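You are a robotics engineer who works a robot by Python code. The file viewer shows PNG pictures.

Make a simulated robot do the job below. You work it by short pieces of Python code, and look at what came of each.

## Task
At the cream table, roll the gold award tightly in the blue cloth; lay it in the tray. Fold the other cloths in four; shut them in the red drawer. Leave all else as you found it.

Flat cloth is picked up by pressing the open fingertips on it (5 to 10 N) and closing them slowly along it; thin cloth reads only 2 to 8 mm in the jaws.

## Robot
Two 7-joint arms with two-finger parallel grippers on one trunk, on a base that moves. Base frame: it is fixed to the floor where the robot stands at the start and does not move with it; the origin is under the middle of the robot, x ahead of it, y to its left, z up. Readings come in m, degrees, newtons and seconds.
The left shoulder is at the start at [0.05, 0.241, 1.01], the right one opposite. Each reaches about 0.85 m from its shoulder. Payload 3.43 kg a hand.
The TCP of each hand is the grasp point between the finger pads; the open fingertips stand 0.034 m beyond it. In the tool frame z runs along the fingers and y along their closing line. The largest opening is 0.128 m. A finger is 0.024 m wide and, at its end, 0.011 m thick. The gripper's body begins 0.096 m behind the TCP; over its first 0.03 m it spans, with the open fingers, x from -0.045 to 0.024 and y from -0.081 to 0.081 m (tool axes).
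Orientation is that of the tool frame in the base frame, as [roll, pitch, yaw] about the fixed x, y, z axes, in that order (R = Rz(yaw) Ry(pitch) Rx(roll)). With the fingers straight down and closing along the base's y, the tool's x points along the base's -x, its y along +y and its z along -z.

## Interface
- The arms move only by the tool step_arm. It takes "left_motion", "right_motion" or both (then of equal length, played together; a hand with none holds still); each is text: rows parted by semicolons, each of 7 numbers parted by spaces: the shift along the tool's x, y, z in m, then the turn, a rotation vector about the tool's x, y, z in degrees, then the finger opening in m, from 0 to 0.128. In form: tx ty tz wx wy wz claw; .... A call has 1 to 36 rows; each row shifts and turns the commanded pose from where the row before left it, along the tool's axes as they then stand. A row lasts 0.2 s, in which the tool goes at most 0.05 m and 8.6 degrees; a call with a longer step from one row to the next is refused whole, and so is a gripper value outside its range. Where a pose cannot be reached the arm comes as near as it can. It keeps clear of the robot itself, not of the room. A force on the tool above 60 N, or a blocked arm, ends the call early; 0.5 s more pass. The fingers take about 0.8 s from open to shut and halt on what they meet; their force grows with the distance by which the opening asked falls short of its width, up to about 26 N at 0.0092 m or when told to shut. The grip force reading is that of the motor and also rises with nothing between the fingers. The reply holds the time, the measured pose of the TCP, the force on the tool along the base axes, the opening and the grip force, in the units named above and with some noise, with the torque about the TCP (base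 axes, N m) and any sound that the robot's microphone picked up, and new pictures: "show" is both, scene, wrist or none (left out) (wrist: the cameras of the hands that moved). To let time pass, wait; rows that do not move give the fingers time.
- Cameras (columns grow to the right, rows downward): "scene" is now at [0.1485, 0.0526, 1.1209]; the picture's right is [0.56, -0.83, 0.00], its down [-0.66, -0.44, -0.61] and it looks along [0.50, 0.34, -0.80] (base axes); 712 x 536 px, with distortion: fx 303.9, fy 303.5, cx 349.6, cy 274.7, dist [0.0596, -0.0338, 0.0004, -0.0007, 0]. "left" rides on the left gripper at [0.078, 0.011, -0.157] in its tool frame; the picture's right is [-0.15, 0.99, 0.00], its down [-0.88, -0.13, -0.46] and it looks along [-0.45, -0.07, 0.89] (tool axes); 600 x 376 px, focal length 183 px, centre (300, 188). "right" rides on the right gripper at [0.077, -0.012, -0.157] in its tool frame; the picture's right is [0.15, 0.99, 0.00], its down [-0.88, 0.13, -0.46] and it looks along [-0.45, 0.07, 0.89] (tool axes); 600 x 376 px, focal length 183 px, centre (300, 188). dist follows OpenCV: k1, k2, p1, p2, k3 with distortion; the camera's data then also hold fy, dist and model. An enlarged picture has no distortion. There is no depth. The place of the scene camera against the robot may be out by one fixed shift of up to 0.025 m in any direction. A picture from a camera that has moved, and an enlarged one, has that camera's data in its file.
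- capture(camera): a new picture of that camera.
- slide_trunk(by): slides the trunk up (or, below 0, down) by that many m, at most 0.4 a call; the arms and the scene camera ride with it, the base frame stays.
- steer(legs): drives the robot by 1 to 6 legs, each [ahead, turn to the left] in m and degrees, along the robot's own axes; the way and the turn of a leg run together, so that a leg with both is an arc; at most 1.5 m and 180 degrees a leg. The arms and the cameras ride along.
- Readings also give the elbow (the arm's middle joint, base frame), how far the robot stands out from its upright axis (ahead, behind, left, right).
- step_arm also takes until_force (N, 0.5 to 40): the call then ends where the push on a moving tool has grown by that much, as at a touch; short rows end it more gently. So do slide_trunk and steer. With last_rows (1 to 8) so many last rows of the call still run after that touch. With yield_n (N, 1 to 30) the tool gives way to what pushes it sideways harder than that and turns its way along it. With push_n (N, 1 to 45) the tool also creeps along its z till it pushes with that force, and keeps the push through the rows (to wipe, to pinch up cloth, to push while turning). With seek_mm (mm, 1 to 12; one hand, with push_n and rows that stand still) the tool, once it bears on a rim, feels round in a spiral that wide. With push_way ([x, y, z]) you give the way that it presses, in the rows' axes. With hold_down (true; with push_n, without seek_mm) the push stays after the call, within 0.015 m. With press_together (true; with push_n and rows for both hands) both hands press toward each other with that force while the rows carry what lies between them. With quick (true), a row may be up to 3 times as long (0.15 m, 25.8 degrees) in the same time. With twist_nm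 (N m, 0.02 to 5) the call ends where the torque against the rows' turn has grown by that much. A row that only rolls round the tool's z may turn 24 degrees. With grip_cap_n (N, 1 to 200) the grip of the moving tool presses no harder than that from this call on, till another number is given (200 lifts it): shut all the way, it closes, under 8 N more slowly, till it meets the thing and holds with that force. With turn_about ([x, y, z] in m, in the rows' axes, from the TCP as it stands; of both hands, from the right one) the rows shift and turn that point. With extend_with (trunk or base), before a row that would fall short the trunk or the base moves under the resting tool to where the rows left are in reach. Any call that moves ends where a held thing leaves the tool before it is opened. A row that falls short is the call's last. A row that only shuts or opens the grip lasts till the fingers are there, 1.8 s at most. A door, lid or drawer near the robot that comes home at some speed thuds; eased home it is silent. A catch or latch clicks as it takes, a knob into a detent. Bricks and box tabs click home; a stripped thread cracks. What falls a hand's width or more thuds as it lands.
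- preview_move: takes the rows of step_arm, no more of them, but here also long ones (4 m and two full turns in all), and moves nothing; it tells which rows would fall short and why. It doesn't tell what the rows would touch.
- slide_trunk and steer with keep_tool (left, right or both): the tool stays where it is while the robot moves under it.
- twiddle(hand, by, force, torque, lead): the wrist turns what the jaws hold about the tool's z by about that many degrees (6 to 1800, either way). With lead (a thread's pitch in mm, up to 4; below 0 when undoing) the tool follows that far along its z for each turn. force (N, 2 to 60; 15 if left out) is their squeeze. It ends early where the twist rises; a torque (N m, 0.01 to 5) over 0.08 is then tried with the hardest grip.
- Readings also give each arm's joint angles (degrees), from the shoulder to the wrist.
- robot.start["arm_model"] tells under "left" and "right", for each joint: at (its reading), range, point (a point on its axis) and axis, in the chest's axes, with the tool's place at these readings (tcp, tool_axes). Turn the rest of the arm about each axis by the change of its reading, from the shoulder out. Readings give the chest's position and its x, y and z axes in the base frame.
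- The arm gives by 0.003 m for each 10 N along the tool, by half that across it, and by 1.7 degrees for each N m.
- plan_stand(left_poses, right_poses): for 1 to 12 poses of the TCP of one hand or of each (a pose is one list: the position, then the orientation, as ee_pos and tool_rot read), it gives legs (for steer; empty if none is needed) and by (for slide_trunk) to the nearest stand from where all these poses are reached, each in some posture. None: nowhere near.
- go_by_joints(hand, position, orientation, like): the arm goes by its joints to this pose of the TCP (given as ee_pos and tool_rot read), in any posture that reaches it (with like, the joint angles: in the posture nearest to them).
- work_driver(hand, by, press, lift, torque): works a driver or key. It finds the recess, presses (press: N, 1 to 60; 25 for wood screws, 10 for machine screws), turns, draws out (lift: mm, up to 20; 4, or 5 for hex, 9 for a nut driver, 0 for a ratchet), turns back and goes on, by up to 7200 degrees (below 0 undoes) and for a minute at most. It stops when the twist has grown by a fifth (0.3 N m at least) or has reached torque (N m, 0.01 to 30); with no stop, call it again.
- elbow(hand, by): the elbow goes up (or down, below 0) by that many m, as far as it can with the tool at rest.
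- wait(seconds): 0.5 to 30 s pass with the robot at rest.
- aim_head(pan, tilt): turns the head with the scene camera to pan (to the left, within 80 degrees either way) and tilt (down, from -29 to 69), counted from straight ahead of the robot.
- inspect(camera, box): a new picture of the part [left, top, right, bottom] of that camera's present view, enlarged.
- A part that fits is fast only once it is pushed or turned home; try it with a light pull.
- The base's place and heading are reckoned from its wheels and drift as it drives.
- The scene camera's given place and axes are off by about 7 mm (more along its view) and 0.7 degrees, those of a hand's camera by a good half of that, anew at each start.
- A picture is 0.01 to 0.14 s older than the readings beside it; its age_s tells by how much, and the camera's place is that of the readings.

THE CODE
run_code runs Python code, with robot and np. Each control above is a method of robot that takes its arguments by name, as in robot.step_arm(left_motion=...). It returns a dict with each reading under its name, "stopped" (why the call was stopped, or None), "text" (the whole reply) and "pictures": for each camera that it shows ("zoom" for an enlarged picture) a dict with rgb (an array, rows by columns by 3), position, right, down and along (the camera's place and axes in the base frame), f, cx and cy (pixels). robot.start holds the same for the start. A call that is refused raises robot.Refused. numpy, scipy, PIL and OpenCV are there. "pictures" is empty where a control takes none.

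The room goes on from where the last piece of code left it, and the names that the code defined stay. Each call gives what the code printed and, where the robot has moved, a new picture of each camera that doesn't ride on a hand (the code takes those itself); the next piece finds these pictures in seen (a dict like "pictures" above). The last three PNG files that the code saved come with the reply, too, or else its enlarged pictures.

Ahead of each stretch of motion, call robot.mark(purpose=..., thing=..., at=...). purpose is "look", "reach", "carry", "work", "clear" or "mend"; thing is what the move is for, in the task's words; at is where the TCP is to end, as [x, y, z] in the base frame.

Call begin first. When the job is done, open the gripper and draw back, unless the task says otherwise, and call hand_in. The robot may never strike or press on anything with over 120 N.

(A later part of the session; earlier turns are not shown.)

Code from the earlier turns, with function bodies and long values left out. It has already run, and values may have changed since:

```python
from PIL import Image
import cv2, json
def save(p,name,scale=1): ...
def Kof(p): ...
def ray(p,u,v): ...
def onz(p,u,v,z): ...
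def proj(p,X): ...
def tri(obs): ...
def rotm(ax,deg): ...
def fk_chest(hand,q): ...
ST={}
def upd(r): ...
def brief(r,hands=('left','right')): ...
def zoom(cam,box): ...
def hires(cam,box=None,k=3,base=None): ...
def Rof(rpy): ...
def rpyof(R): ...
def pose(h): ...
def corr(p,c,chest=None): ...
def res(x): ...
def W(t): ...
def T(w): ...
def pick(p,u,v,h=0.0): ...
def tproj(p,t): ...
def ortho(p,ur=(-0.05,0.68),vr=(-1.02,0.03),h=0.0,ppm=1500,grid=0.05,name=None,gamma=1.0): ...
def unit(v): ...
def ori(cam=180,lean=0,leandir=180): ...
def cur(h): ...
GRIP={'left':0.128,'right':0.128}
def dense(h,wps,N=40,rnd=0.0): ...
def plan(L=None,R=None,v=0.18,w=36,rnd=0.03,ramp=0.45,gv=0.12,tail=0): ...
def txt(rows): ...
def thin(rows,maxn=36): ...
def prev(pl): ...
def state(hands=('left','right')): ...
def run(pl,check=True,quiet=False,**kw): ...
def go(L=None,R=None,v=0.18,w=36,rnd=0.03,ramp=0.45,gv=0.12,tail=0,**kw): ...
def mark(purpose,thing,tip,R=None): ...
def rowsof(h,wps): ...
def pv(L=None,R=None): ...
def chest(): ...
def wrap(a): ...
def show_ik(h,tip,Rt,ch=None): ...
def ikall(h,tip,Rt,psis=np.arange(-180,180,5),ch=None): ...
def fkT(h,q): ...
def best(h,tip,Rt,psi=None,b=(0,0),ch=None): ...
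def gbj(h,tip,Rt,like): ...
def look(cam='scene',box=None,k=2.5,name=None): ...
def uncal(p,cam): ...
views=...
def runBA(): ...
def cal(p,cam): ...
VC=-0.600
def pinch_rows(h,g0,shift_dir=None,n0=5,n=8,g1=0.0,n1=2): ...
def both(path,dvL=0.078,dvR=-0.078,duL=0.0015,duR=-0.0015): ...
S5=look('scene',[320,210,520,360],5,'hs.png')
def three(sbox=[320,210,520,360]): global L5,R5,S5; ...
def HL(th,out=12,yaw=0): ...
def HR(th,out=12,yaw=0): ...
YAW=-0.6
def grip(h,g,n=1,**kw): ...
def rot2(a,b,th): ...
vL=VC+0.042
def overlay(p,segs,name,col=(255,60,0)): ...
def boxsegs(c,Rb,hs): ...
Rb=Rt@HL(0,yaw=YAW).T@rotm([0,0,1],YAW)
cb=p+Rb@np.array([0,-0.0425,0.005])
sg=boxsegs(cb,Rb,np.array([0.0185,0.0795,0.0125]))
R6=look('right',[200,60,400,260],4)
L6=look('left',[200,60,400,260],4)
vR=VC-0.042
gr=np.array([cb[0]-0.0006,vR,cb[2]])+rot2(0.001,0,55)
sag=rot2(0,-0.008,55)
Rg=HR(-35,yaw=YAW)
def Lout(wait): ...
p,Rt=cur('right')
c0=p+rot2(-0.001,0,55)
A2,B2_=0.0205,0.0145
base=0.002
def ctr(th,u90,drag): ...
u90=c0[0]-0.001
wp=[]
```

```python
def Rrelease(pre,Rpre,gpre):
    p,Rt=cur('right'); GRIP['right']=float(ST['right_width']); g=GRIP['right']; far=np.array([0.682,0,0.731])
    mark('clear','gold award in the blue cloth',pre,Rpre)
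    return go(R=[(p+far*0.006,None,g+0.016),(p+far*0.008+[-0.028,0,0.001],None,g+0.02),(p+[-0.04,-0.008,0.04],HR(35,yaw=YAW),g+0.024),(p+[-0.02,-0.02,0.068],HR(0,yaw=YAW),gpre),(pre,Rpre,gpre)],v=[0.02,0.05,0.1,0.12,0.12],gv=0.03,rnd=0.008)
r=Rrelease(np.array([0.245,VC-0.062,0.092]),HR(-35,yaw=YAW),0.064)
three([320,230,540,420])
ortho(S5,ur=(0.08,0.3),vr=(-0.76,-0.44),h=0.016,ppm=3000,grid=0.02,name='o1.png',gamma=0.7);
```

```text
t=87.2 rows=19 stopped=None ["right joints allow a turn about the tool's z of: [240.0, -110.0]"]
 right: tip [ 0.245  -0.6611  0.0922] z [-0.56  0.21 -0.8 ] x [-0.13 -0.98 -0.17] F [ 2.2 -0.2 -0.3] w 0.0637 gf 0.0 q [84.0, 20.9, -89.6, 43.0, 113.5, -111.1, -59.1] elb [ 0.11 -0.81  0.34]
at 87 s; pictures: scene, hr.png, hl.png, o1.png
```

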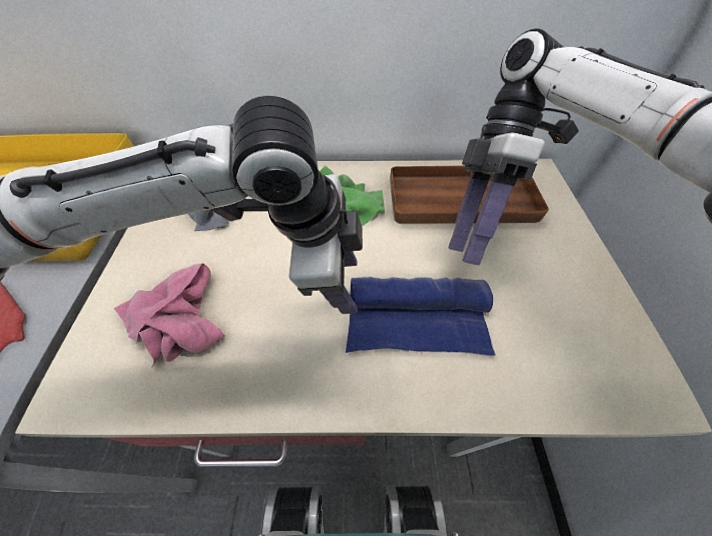

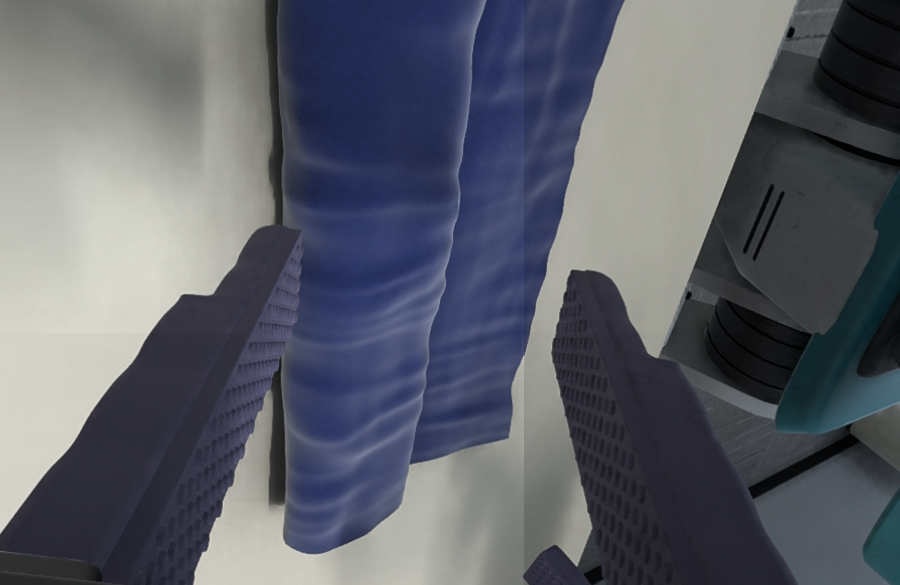

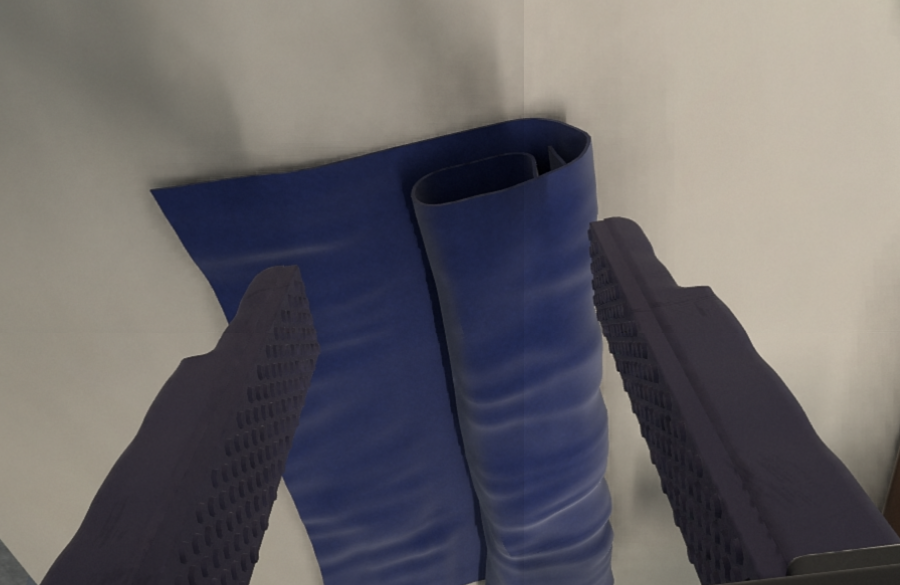

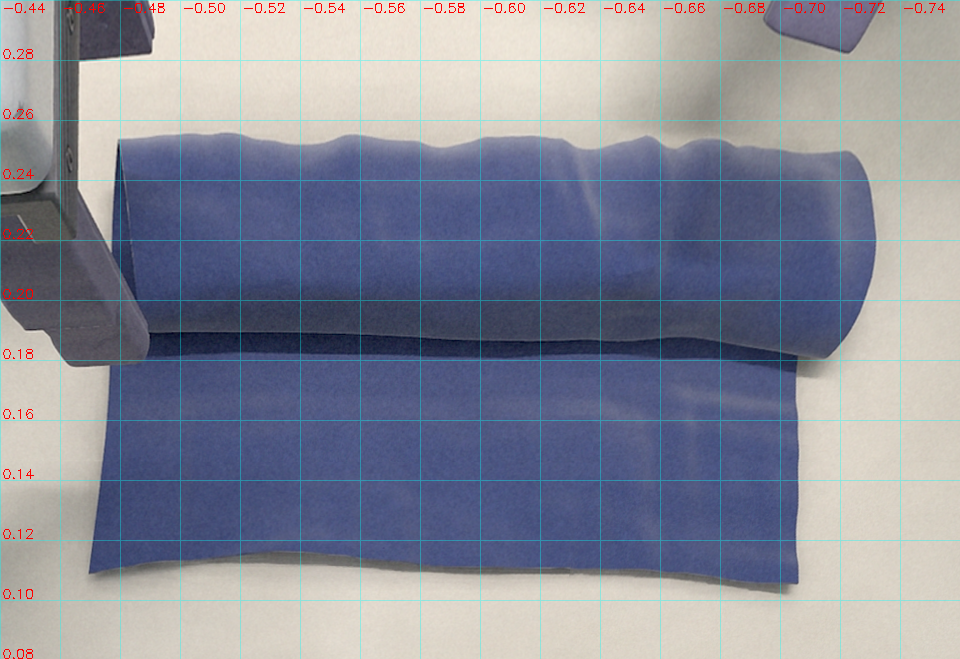

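```python
YAW=-0.9
gl=np.array([0.217,vL,0.010])
mark('reach','gold award in the blue cloth',gl,HL(0))
r=go(L=[(gl+[0,0.012,0.045],HL(0,yaw=YAW),0.072),(gl,)],v=[0.14,0.06],rnd=0.012)
grip('left',0.024)
A_=ST['left_width']/2
piv=np.array([gl[0]-A_,vL,0.0])
wp=[(piv+[dr,0,lift]+rot2(A_,0.010,th),HL(th,yaw=YAW)) for th,lift,dr in[(15,0.003,0.002),(30,0.006,0.004),(43,0.010,0.005),(55,0.014,0.005)]]
mark('work','gold award in the blue cloth',*wp[-1])
r=go(L=wp,w=30,rnd=0,tail=1)
p,Rt=cur('left')
Rb=Rt@HL(0,yaw=YAW).T@rotm([0,0,1],YAW)
cb=p+Rb@np.array([0,-0.0425,0.006]); print(cb)
sg=boxsegs(cb,Rb,np.array([0.0185,0.0795,0.0125]))
S5=look('scene',[320,230,540,380],5);overlay(S5,sg,'hs.png'); R6=look('right',[200,60,400,260],4); overlay(R6,sg,'hr.png'); L6=look('left',[200,60,400,260],4); overlay(L6,sg,'hl.png')
```

```text
t=89.3 rows=9 stopped=None ["left joints allow a turn about the tool's z of: [150.0, -220.0]"]
 left: tip [ 0.2179 -0.5572  0.0097] z [ 0.01 -0.21 -0.98] x [ 0.02  0.98 -0.21] F [1.3 0.4 1.7] w 0.0714 gf 0.1 q [69.4, 7.0, -80.3, 81.6, 72.1, -82.2, -19.2] elb [ 0.11 -0.22  0.26]
grip left None 0.0409 26.1 [ 0.9 -0.5  1.7]
t=93.0 rows=13 stopped=None ["left joints allow a turn about the tool's z of: [120.0, -170.0]"]
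 left: tip [ 0.2044 -0.5579  0.0361] z [ 0.8  -0.22 -0.56] x [ 0.18  0.98 -0.12] F [ 2.1 -0.4 -1.7] w 0.0406 gf 25.9 q [66.7, 6.8, -108.9, 115.6, 4.6, -93.1, 20.0] elb [ 0.1  -0.22  0.24]
[ 0.1989 -0.6003  0.0395]
at 93 s; pictures: scene, hs.png, hr.png, hl.png
```

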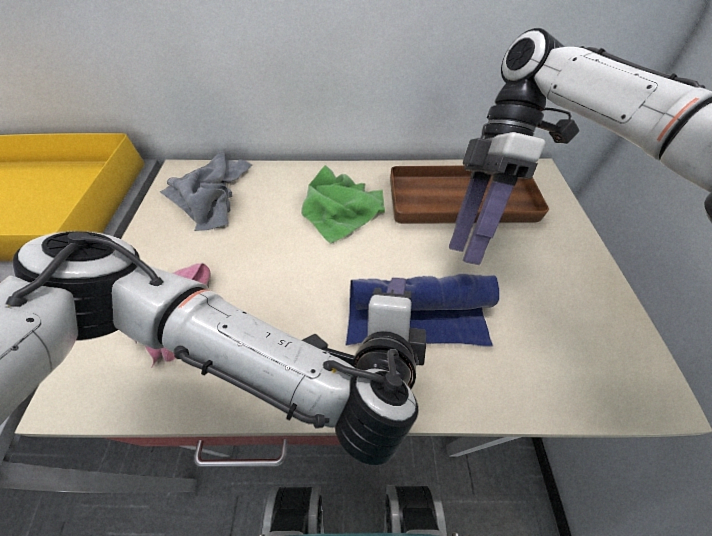

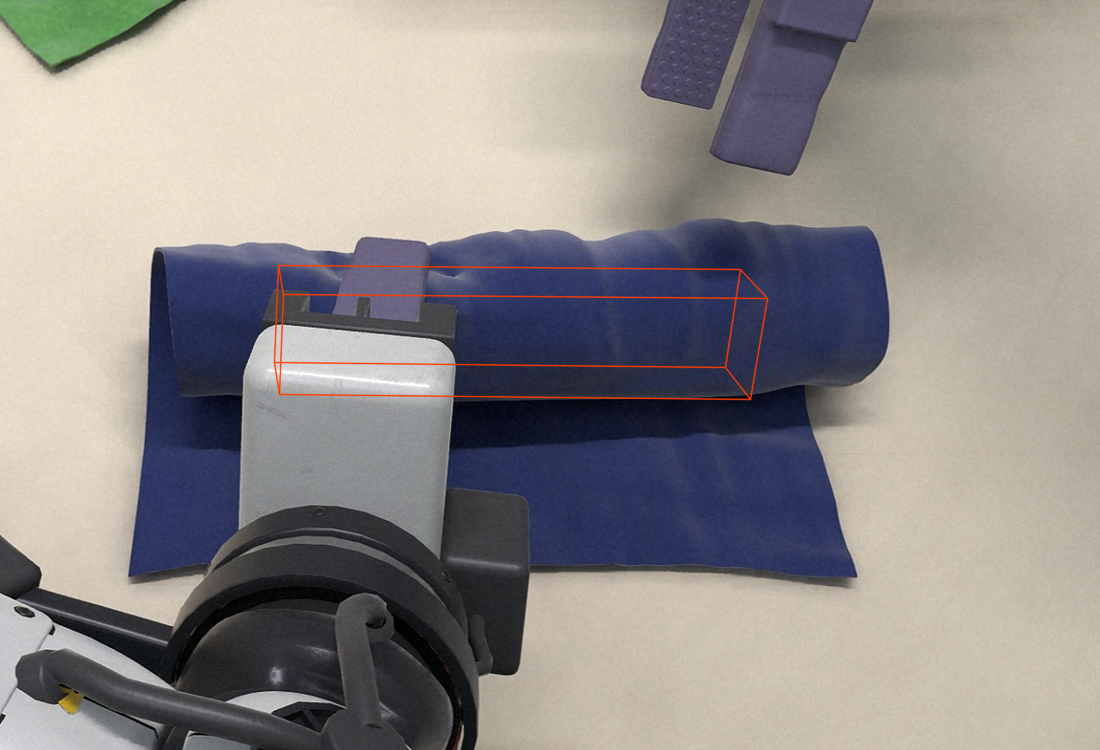

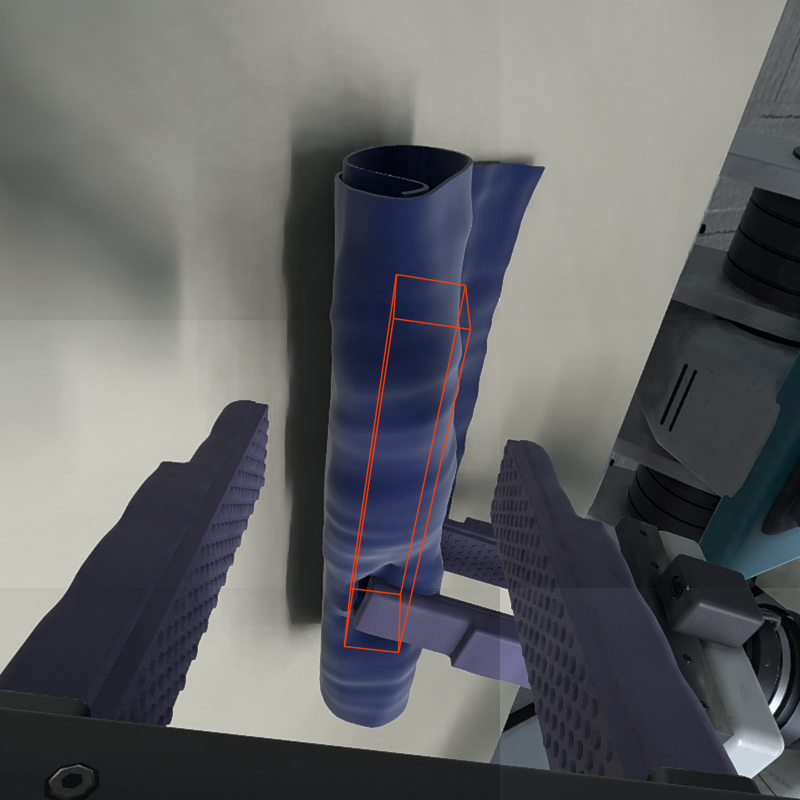

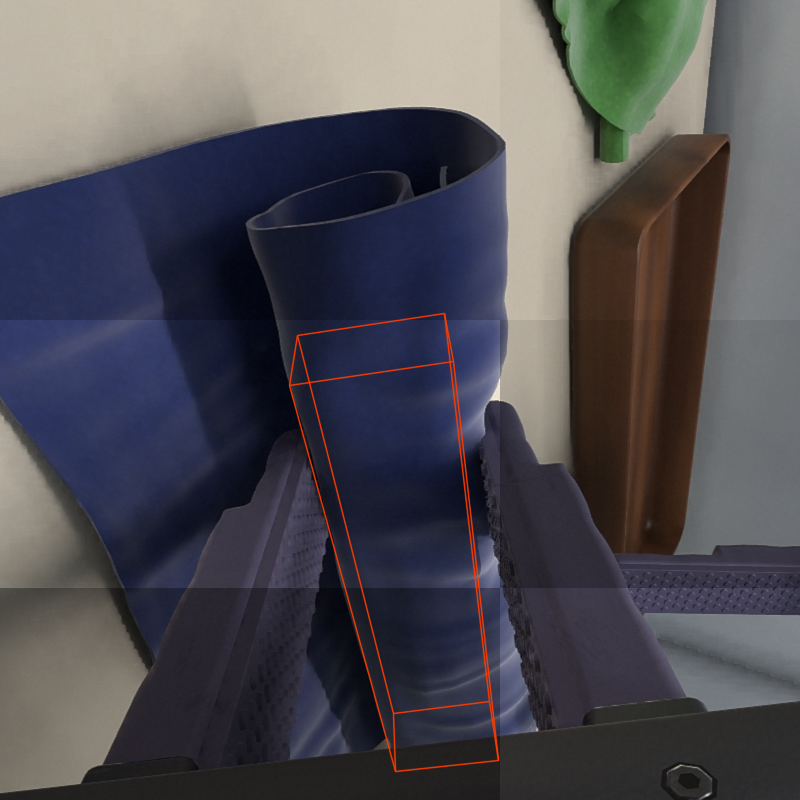

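```python
gr=np.array([cb[0]-0.0008,vR,cb[2]])+rot2(0.001,0,55)
sag=rot2(0,-0.007,55); Rg=HR(-35,yaw=YAW)
mark('reach','gold award in the blue cloth',gr,Rg)
r=go(R=[(gr+sag-0.04*Rg[:,2],Rg,0.064),(gr+sag,),(gr+sag*0.7,None,0.038),(gr+sag*0.2,None,0.016)],v=[0.1,0.06,0.03,0.03],gv=0.05,rnd=0.004,tail=3)
state(['left'])
r=Lout(np.array([0.19,-0.46,0.085]))
three([320,230,540,400])
```

```text
t=96.4 rows=15 stopped=None ["right joints allow a turn about the tool's z of: [240.0, -120.0]"]
 right: tip [ 0.1997 -0.6418  0.0396] z [-0.56  0.22 -0.8 ] x [-0.13 -0.98 -0.17] F [1.4 0.1 1.7] w 0.0315 gf 26.0 q [78.5, 27.7, -90.8, 60.6, 114.4, -101.3, -51.3] elb [ 0.1  -0.85  0.31]
 left: tip [ 0.2048 -0.5577  0.0361] z [ 0.8  -0.22 -0.56] x [ 0.19  0.98 -0.12] F [ 2.5  0.3 -2.7] w 0.0406 gf 26.0 q [66.7, 6.9, -109.0, 115.6, 4.4, -92.8, 20.0] elb [ 0.1  -0.22  0.24]
t=99.5 rows=13 stopped=None ["left joints allow a turn about the tool's z of: [160.0, -200.0]"]
 left: tip [ 0.1896 -0.4601  0.0854] z [ 0.16 -0.21 -0.96] x [ 0.05  0.98 -0.2 ] F [ 0.9 -1.7 -0.4] w 0.0675 gf 0.0 q [74.6, 27.9, -77.5, 113.2, 71.6, -86.7, -10.1] elb [ 0.09 -0.11  0.3 ]
at 99 s; pictures: scene, hs.png, hr.png, hl.png
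```

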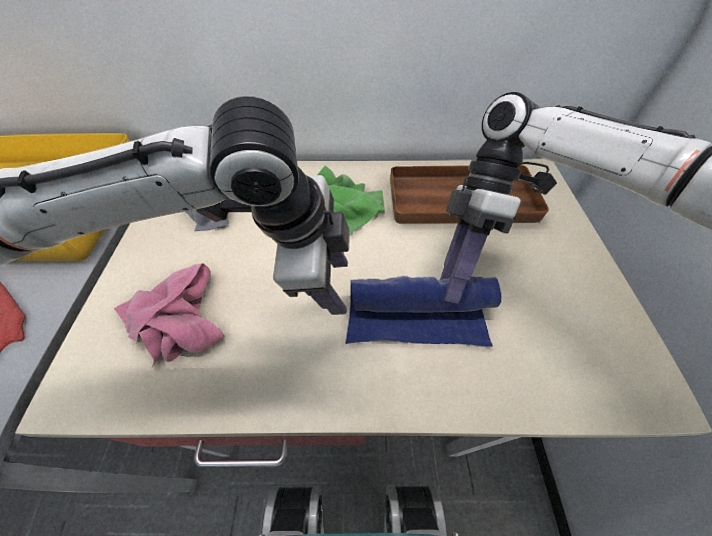

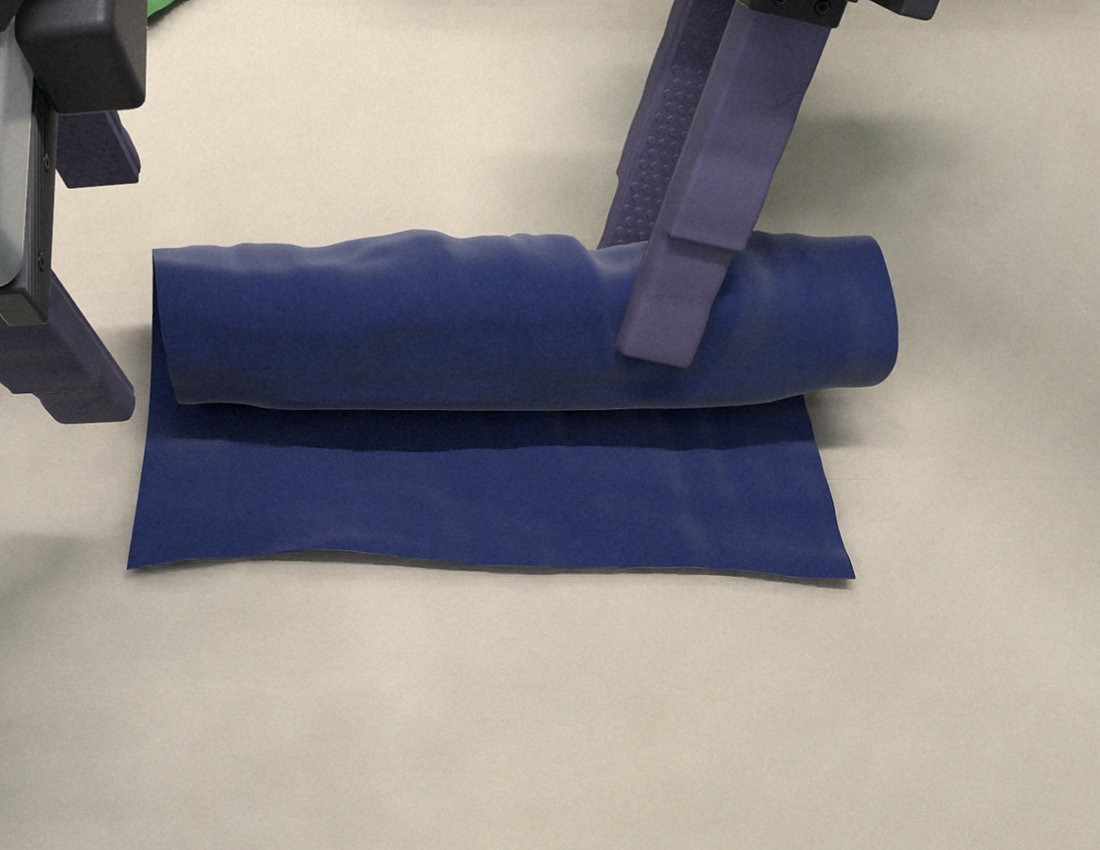

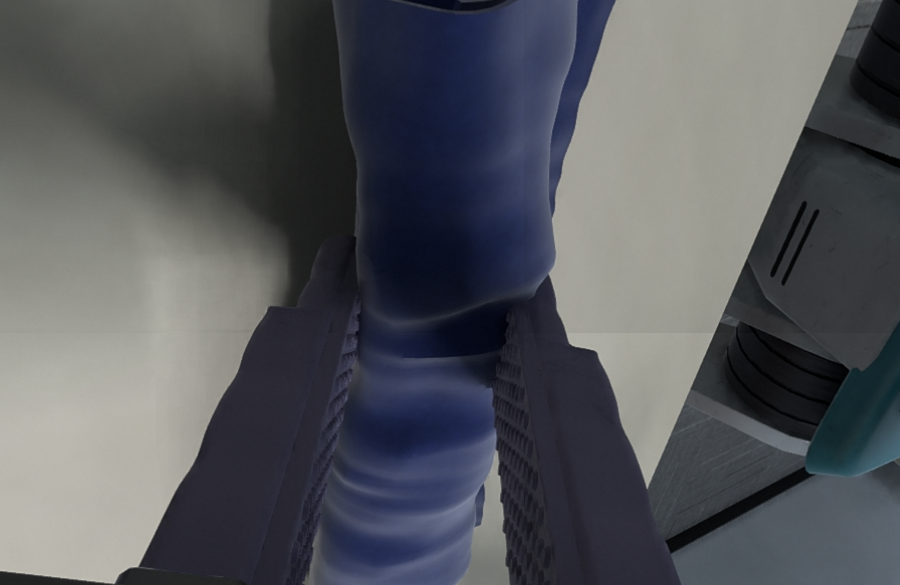

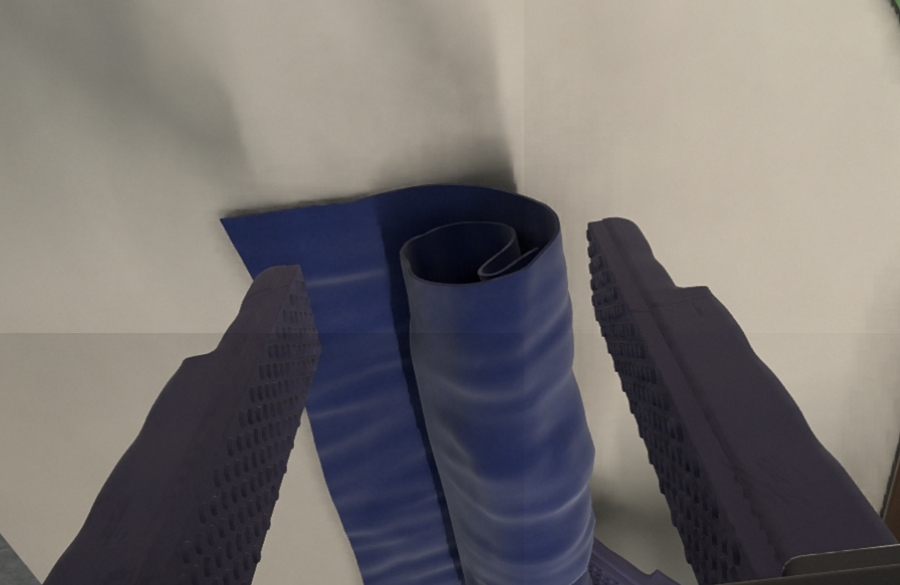

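```python
p,Rt=cur('right'); c0=p+rot2(-0.001,0,55); print(c0)
A2,B2_=0.0215,0.0155; base=0.002
u90=c0[0]+0.001
wp=[]
for th,drag,lift in[(72,-0.005,0.005),(90,0,0),(105,0.014,0),(121,0.030,0),(137,0.046,0.001)]:
    wp.append((ctr(th,u90,drag)+[0,0,lift]+rot2(0.001,0,th),HR(th-90,yaw=YAW)))
mark('work','gold award in the blue cloth',*wp[-1])
r=go(R=wp,w=32,rnd=0.004,tail=1)
p,Rt=cur('right'); GRIP['right']=float(ST['right_width']); g=GRIP['right']; far=np.array([0.682,0,0.731])
pre=np.array([0.21,-0.61,0.075]); Rpre=ori(-91,15)
mark('clear','gold award in the blue cloth',pre,Rpre)
l=cur('left')
r=go(R=[(p+far*0.006,None,g+0.016),(p+far*0.008+[-0.028,0,0.001],None,g+0.02),(p+[-0.04,-0.004,0.04],HR(35,yaw=YAW),g+0.028),(pre,Rpre,0.076)],
     L=[(None,),(l[0]+[0,0.02,0.005],),(l[0]+[0,0.06,0.02],),([0.2,-0.36,0.12],ori(90,0),0.04)],v=[0.02,0.05,0.1,0.12],gv=0.03,rnd=0.008)
three([320,230,540,400])
ortho(S5,ur=(0.12,0.3),vr=(-0.76,-0.44),h=0.017,ppm=3000,grid=0.02,name='o1.png',gamma=0.7);
```

```text
[ 0.1996 -0.642   0.0379]
t=103.1 rows=17 stopped=None ["right joints allow a turn about the tool's z of: [260.0, -210.0]"]
 right: tip [ 0.2254 -0.6422  0.0305] z [ 0.72  0.2  -0.66] x [ 0.14 -0.98 -0.14] F [ 0.3  2.1 -3.6] w 0.0311 gf 25.6 q [62.9, 59.5, -100.5, 135.6, 5.8, -64.1, 4.7] elb [-0.03 -0.98  0.29]
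t=106.6 rows=15 stopped=None ["left joints allow a turn about the tool's z of: [150.0, -190.0]", "right joints allow a turn about the tool's z of: [190.0, -170.0]"]
 left: tip [ 0.1993 -0.3601  0.1202] z [-0.   -0.01 -1.  ] x [-0.    1.   -0.01] F [-1.  -1.8  0.2] w 0.0416 gf 0.1 q [81.2, 32.9, -75.3, 104.8, 85.6, -101.1, -19.7] elb [ 0.08 -0.09  0.33]
 right: tip [ 0.2103 -0.6101  0.0755] z [ 0.26  0.   -0.97] x [-0.02 -1.   -0.01] F [-1.7 -1.3 -0.4] w 0.0763 gf 0.1 q [85.6, 39.0, -91.4, 118.9, 70.3, -85.4, -7.7] elb [ 0.07 -0.9   0.35]
at 107 s; pictures: scene, hr.png, hl.png, o1.png
```

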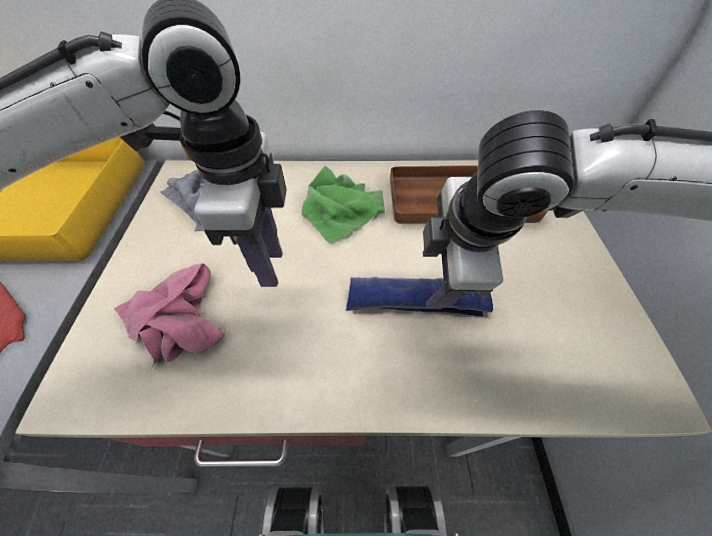

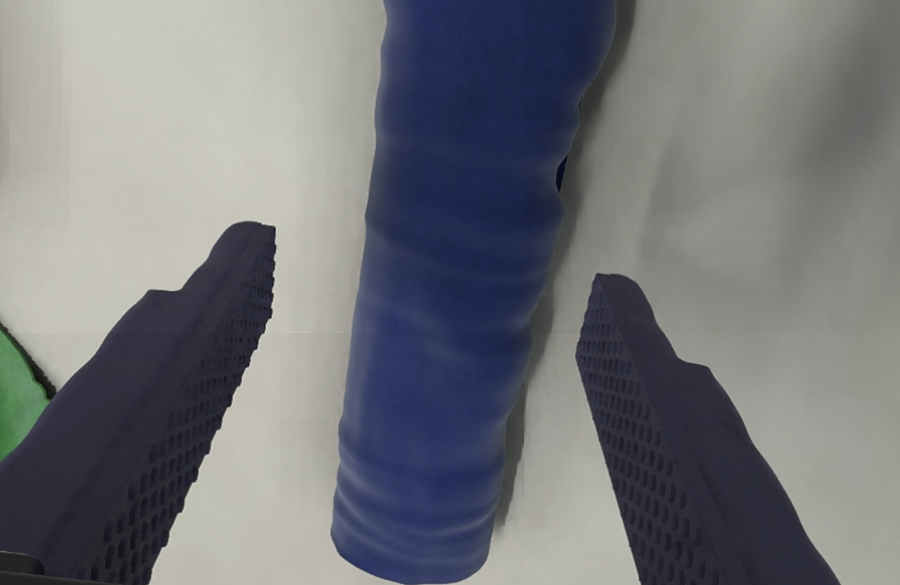

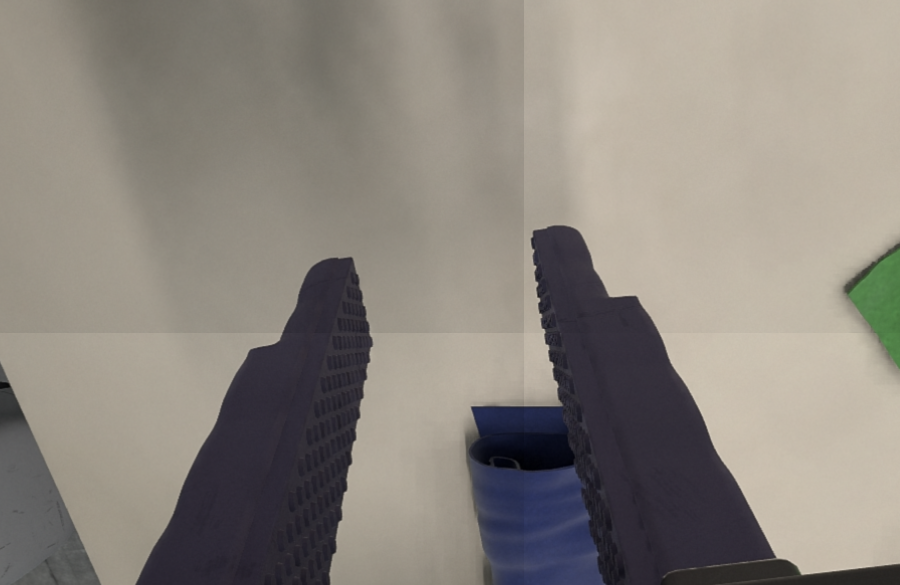

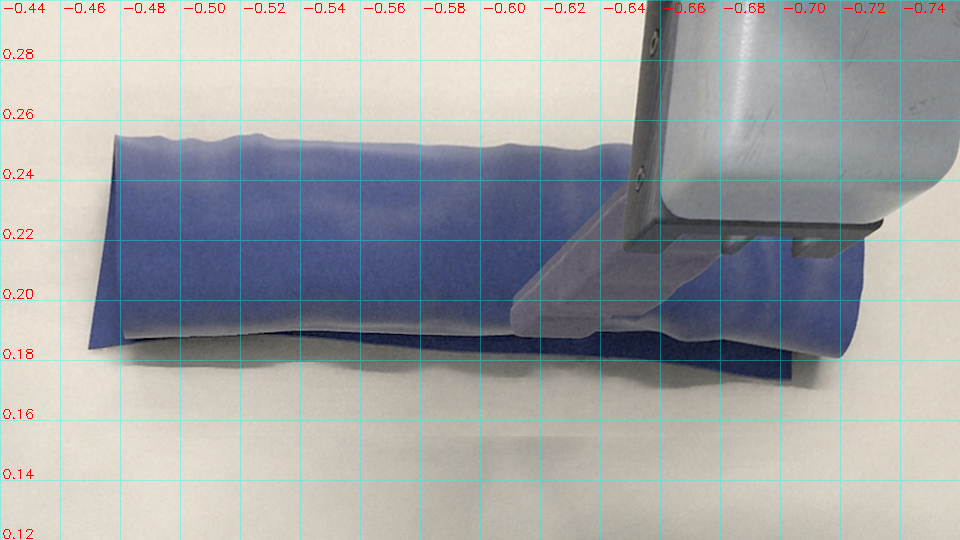

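```python
S6=cal(robot.capture(camera='scene')['pictures']['scene'],'scene')
print('tray',[pick(S6,*uv,0.033).round(3) for uv in[(391,167),(526,166),(548,210),(394,212)]])
g0=np.array([0.2205,-0.598,0.011]); Rg=ori(-91.3)
mark('reach','rolled award',g0,Rg)
r=go(R=[(g0+[0,0,0.04],Rg,0.076),(g0,)],v=[0.1,0.06],rnd=0.01)
grip('right',0.026)
VT=-0.737
wp=[(g0+[0.004,0,0.07],Rg),([0.36,-0.70,0.095],ori(-90.3,10)),([0.44,VT,0.072],ori(-90.3,16)),([0.468,VT,0.052],ori(-90.3,19)),([0.486,VT,0.032],ori(-90.3,21))]
mark('carry','rolled award',[0.49,VT,0.021],ori(-90.3,21))
r=go(R=wp,v=[0.1,0.18,0.15,0.08,0.06],rnd=0.03,tail=1)
S5=look('scene',[370,140,590,260],5,'hs.png'); R5=look('right',[150,20,450,240],3.5,'hr.png')
```

```text
tray [array([ 0.563, -0.575,  0.033]), array([ 0.56 , -0.892,  0.033]), array([ 0.412, -0.89 ,  0.033]), array([ 0.411, -0.57 ,  0.033])]
t=108.4 rows=8 stopped=None ["right joints allow a turn about the tool's z of: [210.0, -150.0]"]
 right: tip [ 0.221  -0.5975  0.0104] z [-0.  0. -1.] x [-0.02 -1.    0.  ] F [ 1.5 -1.5  0.9] w 0.0763 gf 0.0 q [79.3, 31.0, -92.0, 97.4, 79.9, -83.8, -21.3] elb [ 0.09 -0.86  0.32]
grip right None 0.0409 26.4 [ 1.  -1.2  0.1]
t=113.4 rows=19 stopped=None ["right joints allow a turn about the tool's z of: [240.0, -100.0]"]
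 right: tip [ 0.4857 -0.7378  0.0313] z [ 0.35 -0.   -0.94] x [-0.01 -1.   -0.  ] F [-1.4  1.2 -0.8] w 0.0409 gf 25.4 q [80.8, 23.7, -87.3, 44.8, 76.4, -64.2, -65.4] elb [ 0.11 -0.83  0.32]
at 113 s; pictures: scene, hs.png, hr.png
```

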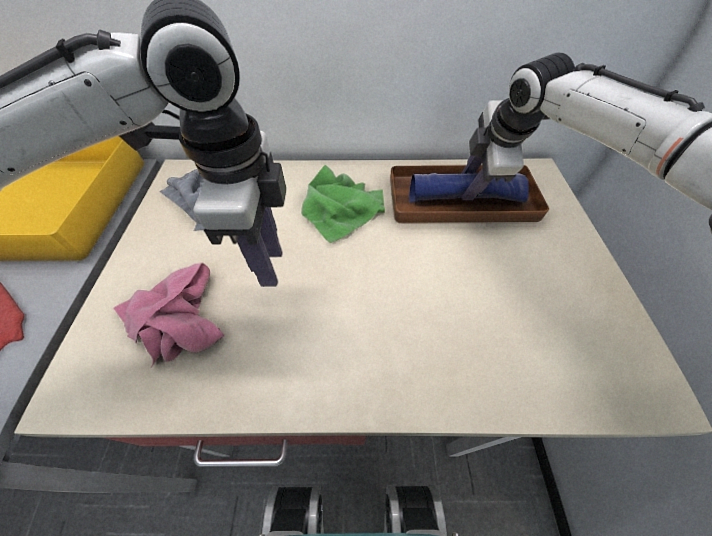

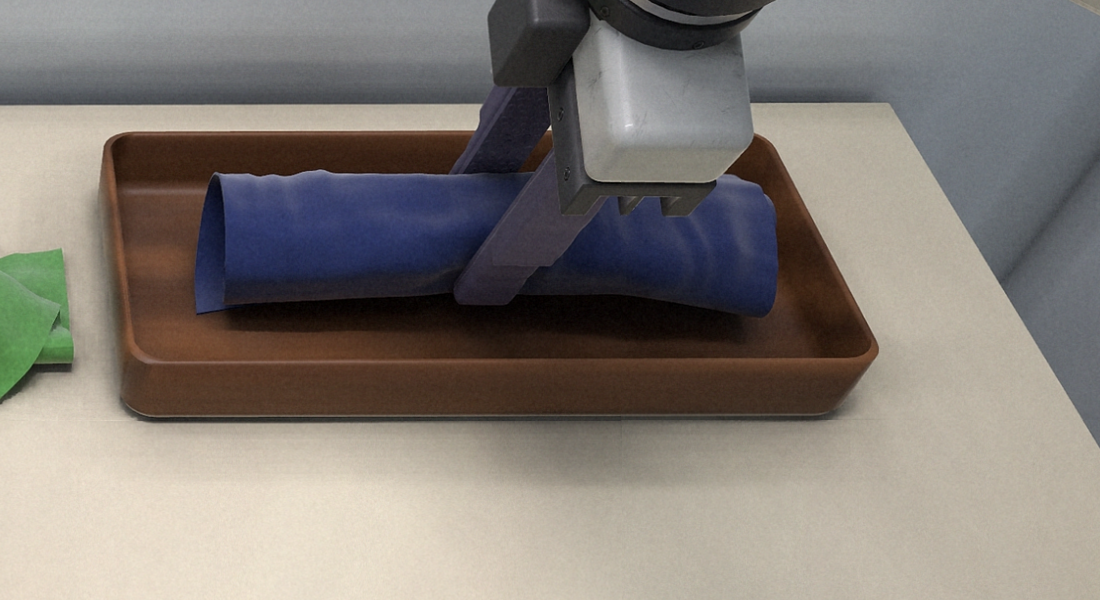

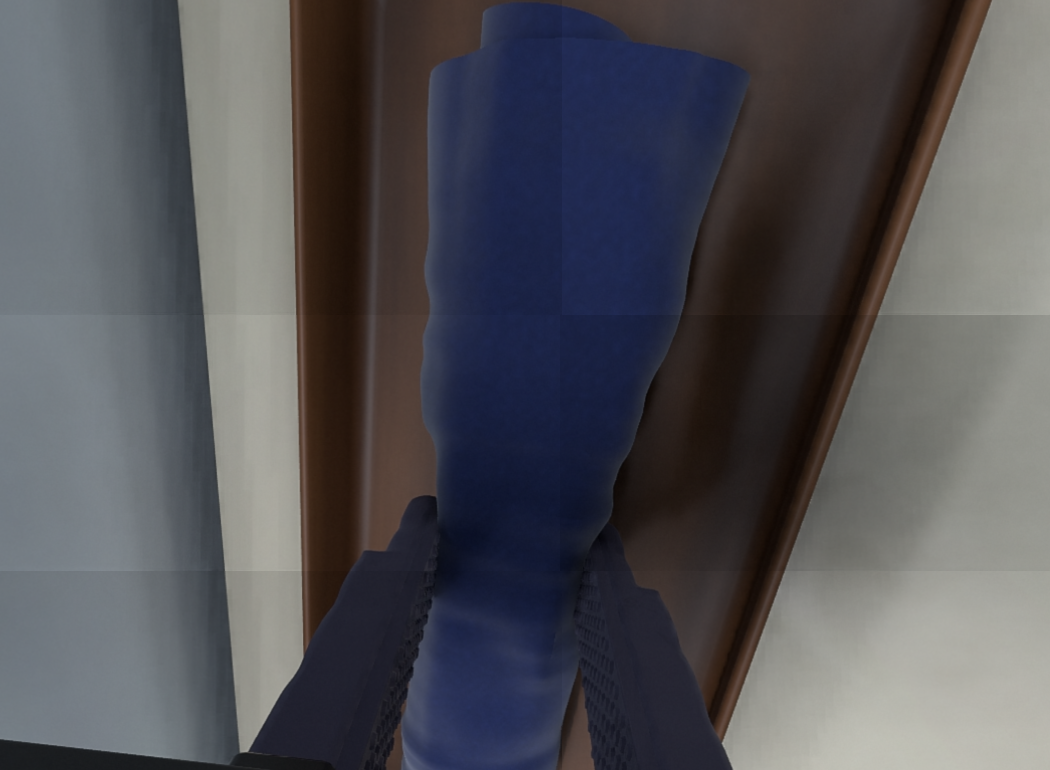

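```python
r=go(R=[([0.493,VT,0.016],)],v=0.015,ramp=0,until_force=5)
p,Rt=cur('right'); GRIP['right']=float(ST['right_width'])
mark('clear','rolled award',[0.3,-0.72,0.14])
r=go(R=[(p+[0,0,0.003],None,0.066),(p+[-0.022,0,0.07],None,0.07),([0.30,-0.73,0.14],ori(-90,5),0.04)],v=[0.03,0.1,0.18],gv=0.035,rnd=0.02)
S5=look('scene',[370,140,590,260],5,'hs.png')
```

```text
t=114.9 rows=6 stopped=None ["right joints allow a turn about the tool's z of: [240.0, -100.0]"]
 right: tip [ 0.4922 -0.7374  0.0196] z [ 0.35 -0.   -0.94] x [-0.01 -1.   -0.  ] F [-1.4  0.8  3.3] w 0.0409 gf 26.2 q [79.6, 20.8, -86.7, 39.2, 76.7, -62.7, -68.3] elb [ 0.11 -0.81  0.31]
t=124.5 rows=14 stopped=None ["right joints allow a turn about the tool's z of: [210.0, -120.0]"]
 right: tip [ 0.2995 -0.7304  0.1364] z [ 0.09  0.   -1.  ] x [ 0. -1.  0.] F [ 0.5 -0.8  0. ] w 0.0413 gf 0.1 q [90.2, 45.1, -83.4, 90.2, 86.4, -93.0, -45.0] elb [ 0.05 -0.93  0.37]
at 124 s; pictures: scene, hs.png
```

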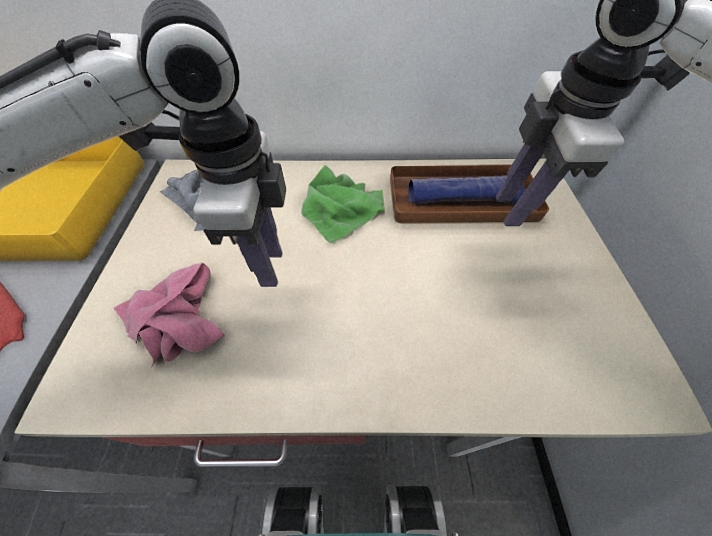

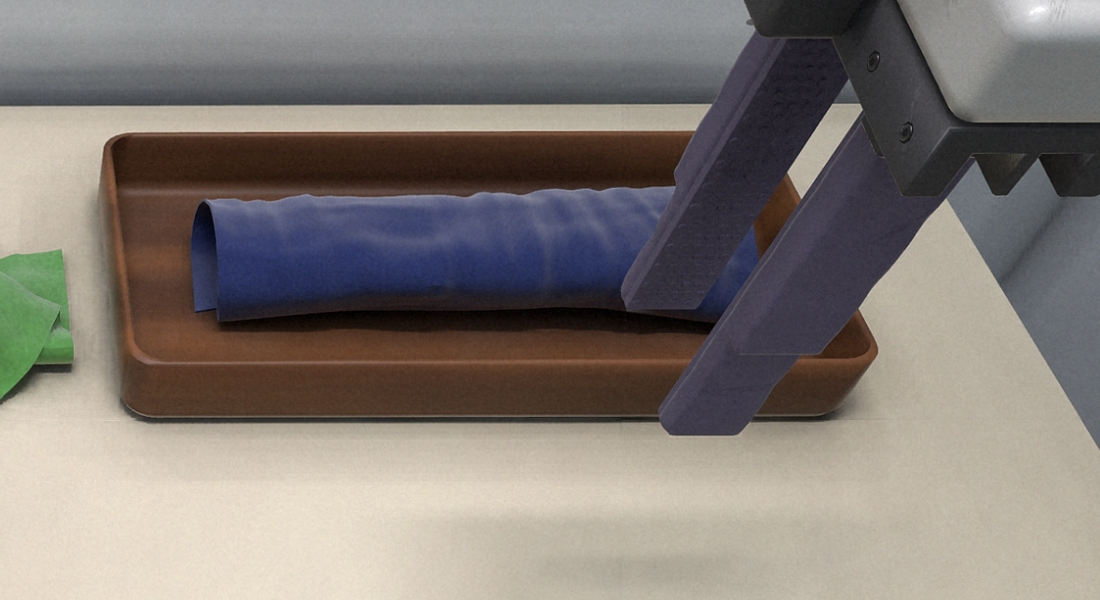

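```python
SP=look('scene',[105,250,235,375],6,'hs.png')
LP=look('left',[190,0,400,170],5,'hl.png')
SG=look('scene',[290,155,400,250],6,'hg.png')
```

```text
at 124 s; pictures: hs.png, hl.png, hg.png
```

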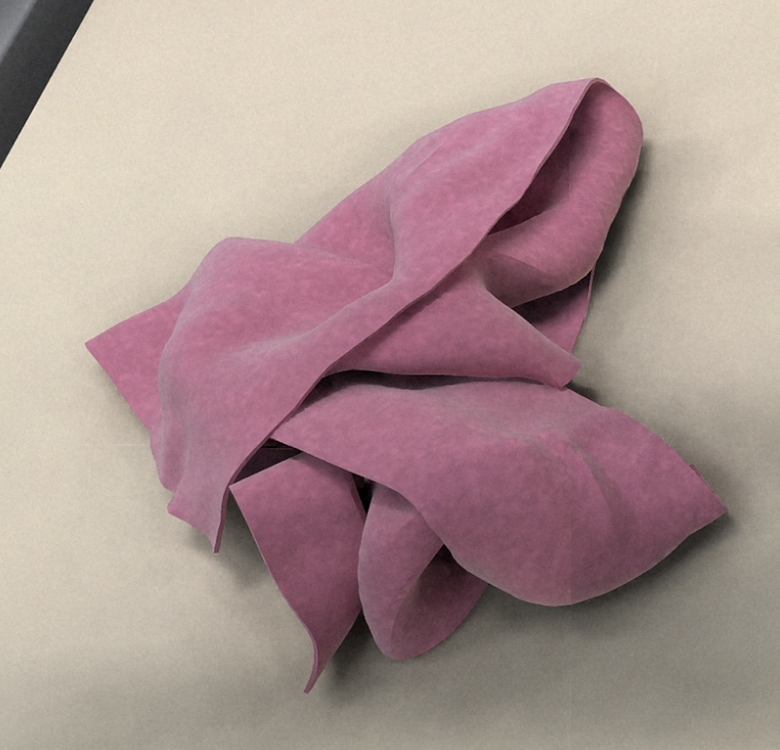

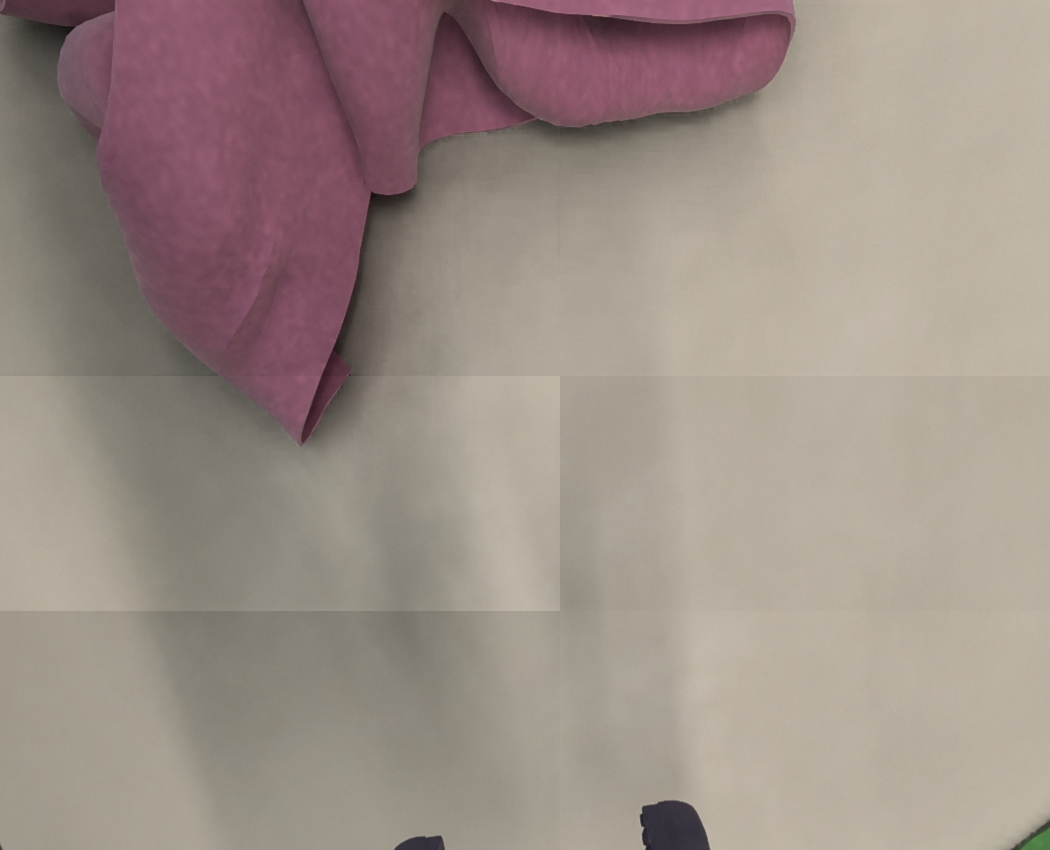

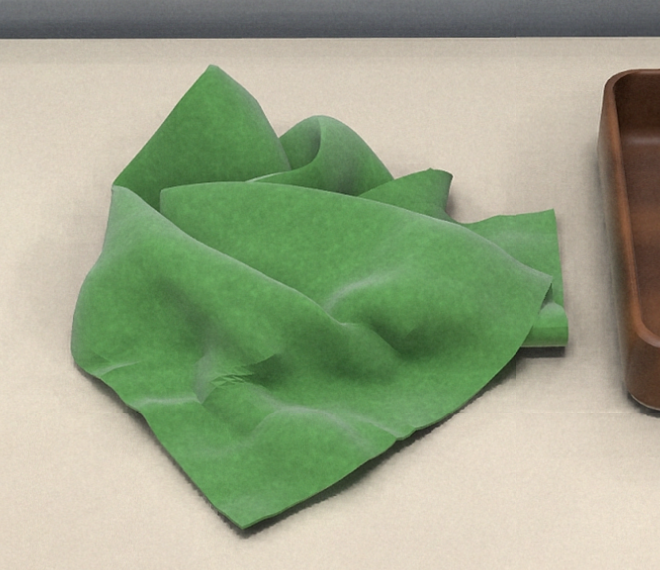

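```python
A=pick(SP,85,345,0.004); a1=pick(SP,180,298,0.004); a2=pick(SP,150,432,0.004)
d1,d2=unit(a1-A),unit(a2-A); bis=unit(d1+d2); print(A,a1,a2,np.degrees(np.arccos(d1@d2)),np.degrees(np.arctan2(bis[1],bis[0])))
ortho(SP,ur=(0.06,0.32),vr=(-0.3,-0.02),h=0.004,ppm=3000,grid=0.02,name='o1.png');
cHL=cal(HL_img,'left') if 'HL_img' in globals() else cal(views['l'][0],'left')
ortho(cHL,ur=(0.06,0.32),vr=(-0.3,-0.02),h=0.004,ppm=3000,grid=0.02,name='o2.png');
def orz(z,x):
    z=unit(z); x=np.array(x,float); x=unit(x-z*(x@z)); return np.stack([x,np.cross(z,x),z],1)
for cam in(180,0): print(cam,show_ik('left',A+bis*0.01,ori(cam)))
for tp,z,x in[([0.25,-0.45,0.46],[0.5,-0.8,-0.3],[0,0,1]),([0.25,-0.45,0.46],[0.5,-0.8,-0.3],[0,0,-1]),([0.25,-0.45,0.46],[0.9,-0.3,-0.3],[0,0,-1]),([0.25,-0.45,0.46],[0,-0.7,-0.7],[0,1,0]),([0.25,-0.33,0.33],[0,-0.5,-0.87],[0,1,0]),([0.25,-0.33,0.33],[0,-0.7,-0.7],[0,1,0])]:
    print(tp,z,x,show_ik('left',tp,orz(z,x)))
```

```text
[ 0.1977 -0.0596  0.004 ] [ 0.2139 -0.0818  0.004 ] [ 0.1688 -0.0911  0.004 ] 78.66524350394447 -93.12506374722645
180 
    (0, 0) psi 50..115 best 95 q [75, 71, -89, 98, 84, -78, 27] elb [-0.07  0.05  0.34]
    (0, 1) psi 50..115 best 100 q [87, 71, -103, 98, -93, 74, -153] elb [-0.07  0.04  0.36]
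    (1, 0) psi 125..155 best 140 q [-52, 131, 13, 98, 117, -45, 20] elb [-0.01 -0.01  0.48]
    (1, 1) psi 125..150 best 135 q [-53, 128, 17, 98, -68, 48, -158] elb [-0.02  0.    0.47]
0 
    (0, 0) psi 50..115 best 100 q [87, 71, -103, 98, 87, -74, -153] elb [-0.07  0.04  0.36]
    (0, 1) psi 50..115 best 95 q [75, 71, -89, 98, -96, 78, 27] elb [-0.07  0.05  0.34]
    (1, 0) psi 125..150 best 135 q [-53, 128, 17, 98, 112, -48, -158] elb [-0.02  0.    0.47]
    (1, 1) psi 125..155 best 140 q [-52, 131, 13, 98, -63, 45, 20] elb [-0.01 -0.01  0.48]
[0.25, -0.45, 0.46] [0.5, -0.8, -0.3] [0, 0, 1] 
    (0, 0) psi 40..115 best 110 q [151, 53, -127, 118, 142, -18, 163] elb [-0.08 -0.    0.53]
    (0, 1) psi 0..120 best 60 q [82, 49, -42, 118, -90, 58, 14] elb [ 0.03 -0.02  0.35]
    (1, 0) psi 110..135 best 110 q [-29, 127, 53, 118, 142, -18, 163] elb [-0.08 -0.    0.53]
    (1, 1) psi 90..135 best 100 q [-43, 122, 70, 118, -58, 24, -1] elb [-0.06  0.01  0.5 ]
[0.25, -0.45, 0.46] [0.5, -0.8, -0.3] [0, 0, -1] 
    (0, 0) psi 0..115 best 60 q [82, 49, -42, 118, 90, -58, 14] elb [ 0.03 -0.02  0.35]
    (0, 1) psi 40..120 best 115 q [156, 51, -133, 118, -23, 16, 150] elb [-0.09 -0.01  0.55]
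    (1, 0) psi 90..135 best 100 q [-43, 122, 70, 118, 122, -24, -1] elb [-0.06  0.01  0.5 ]
    (1, 1) psi 110..135 best 115 q [-24, 129, 47, 118, -23, 16, 150] elb [-0.09 -0.01  0.55]
[0.25, -0.45, 0.46] [0.9, -0.3, -0.3] [0, 0, -1] 
    (0, 0) psi 60..140 best 105 q [125, 37, -82, 131, 58, -79, 84] elb [ 0.02 -0.07  0.52]
    (0, 1) psi 60..140 best 105 q [125, 37, -82, 131, -122, 79, -96] elb [ 0.02 -0.07  0.52]
    (1, 0) psi 105..120 best 110 q [-50, 142, 92, 131, 59, -75, 87] elb [ 0.01 -0.07  0.53]
    (1, 1) psi 105..120 best 110 q [-50, 142, 92, 131, -121, 75, -93] elb [ 0.01 -0.07  0.53]
[0.25, -0.45, 0.46] [0, -0.7, -0.7] [0, 1, 0] 
    (0, 0) psi 35..105 best 80 q [115, 32, -77, 71, 134, -87, -37] elb [ 0.06 -0.09  0.49]
    (0, 1) psi 35..140 best 100 q [129, 32, -100, 71, -29, 80, 134] elb [ 0.03 -0.09  0.54]
[0.25, -0.33, 0.33] [0, -0.5, -0.87] [0, 1, 0] 
    (0, 0) psi 55..125 best 95 q [121, 46, -101, 84, 133, -85, -50] elb [ 0.01 -0.03  0.48]
    (0, 1) psi 55..125 best 105 q [130, 44, -114, 84, -39, 81, 125] elb [-0.   -0.04  0.51]
    (1, 0) psi 95..120 best 100 q [-54, 135, 72, 84, 137, -83, -52] elb [ 0.   -0.04  0.5 ]
    (1, 1) psi 95..120 best 100 q [-54, 135, 72, 84, -43, 83, 128] elb [ 0.   -0.04  0.5 ]
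[0.25, -0.33, 0.33] [0, -0.7, -0.7] [0, 1, 0] 
    (0, 0) psi 35..110 best 80 q [103, 54, -80, 86, 133, -83, -52] elb [ 0.   -0.    0.41]
    (0, 1) psi 35..120 best 90 q [114, 54, -97, 86, -39, 79, 123] elb [-0.01 -0.    0.45]
    (1, 0) psi 95..110 best 100 q [-55, 128, 67, 86, 150, -75, -63] elb [-0.02 -0.01  0.48]
    (1, 1) psi 95..130 best 105 q [-50, 129, 59, 86, -26, 73, 114] elb [-0.02 -0.01  0.49]
at 124 s; pictures: o1.png, o2.png
```

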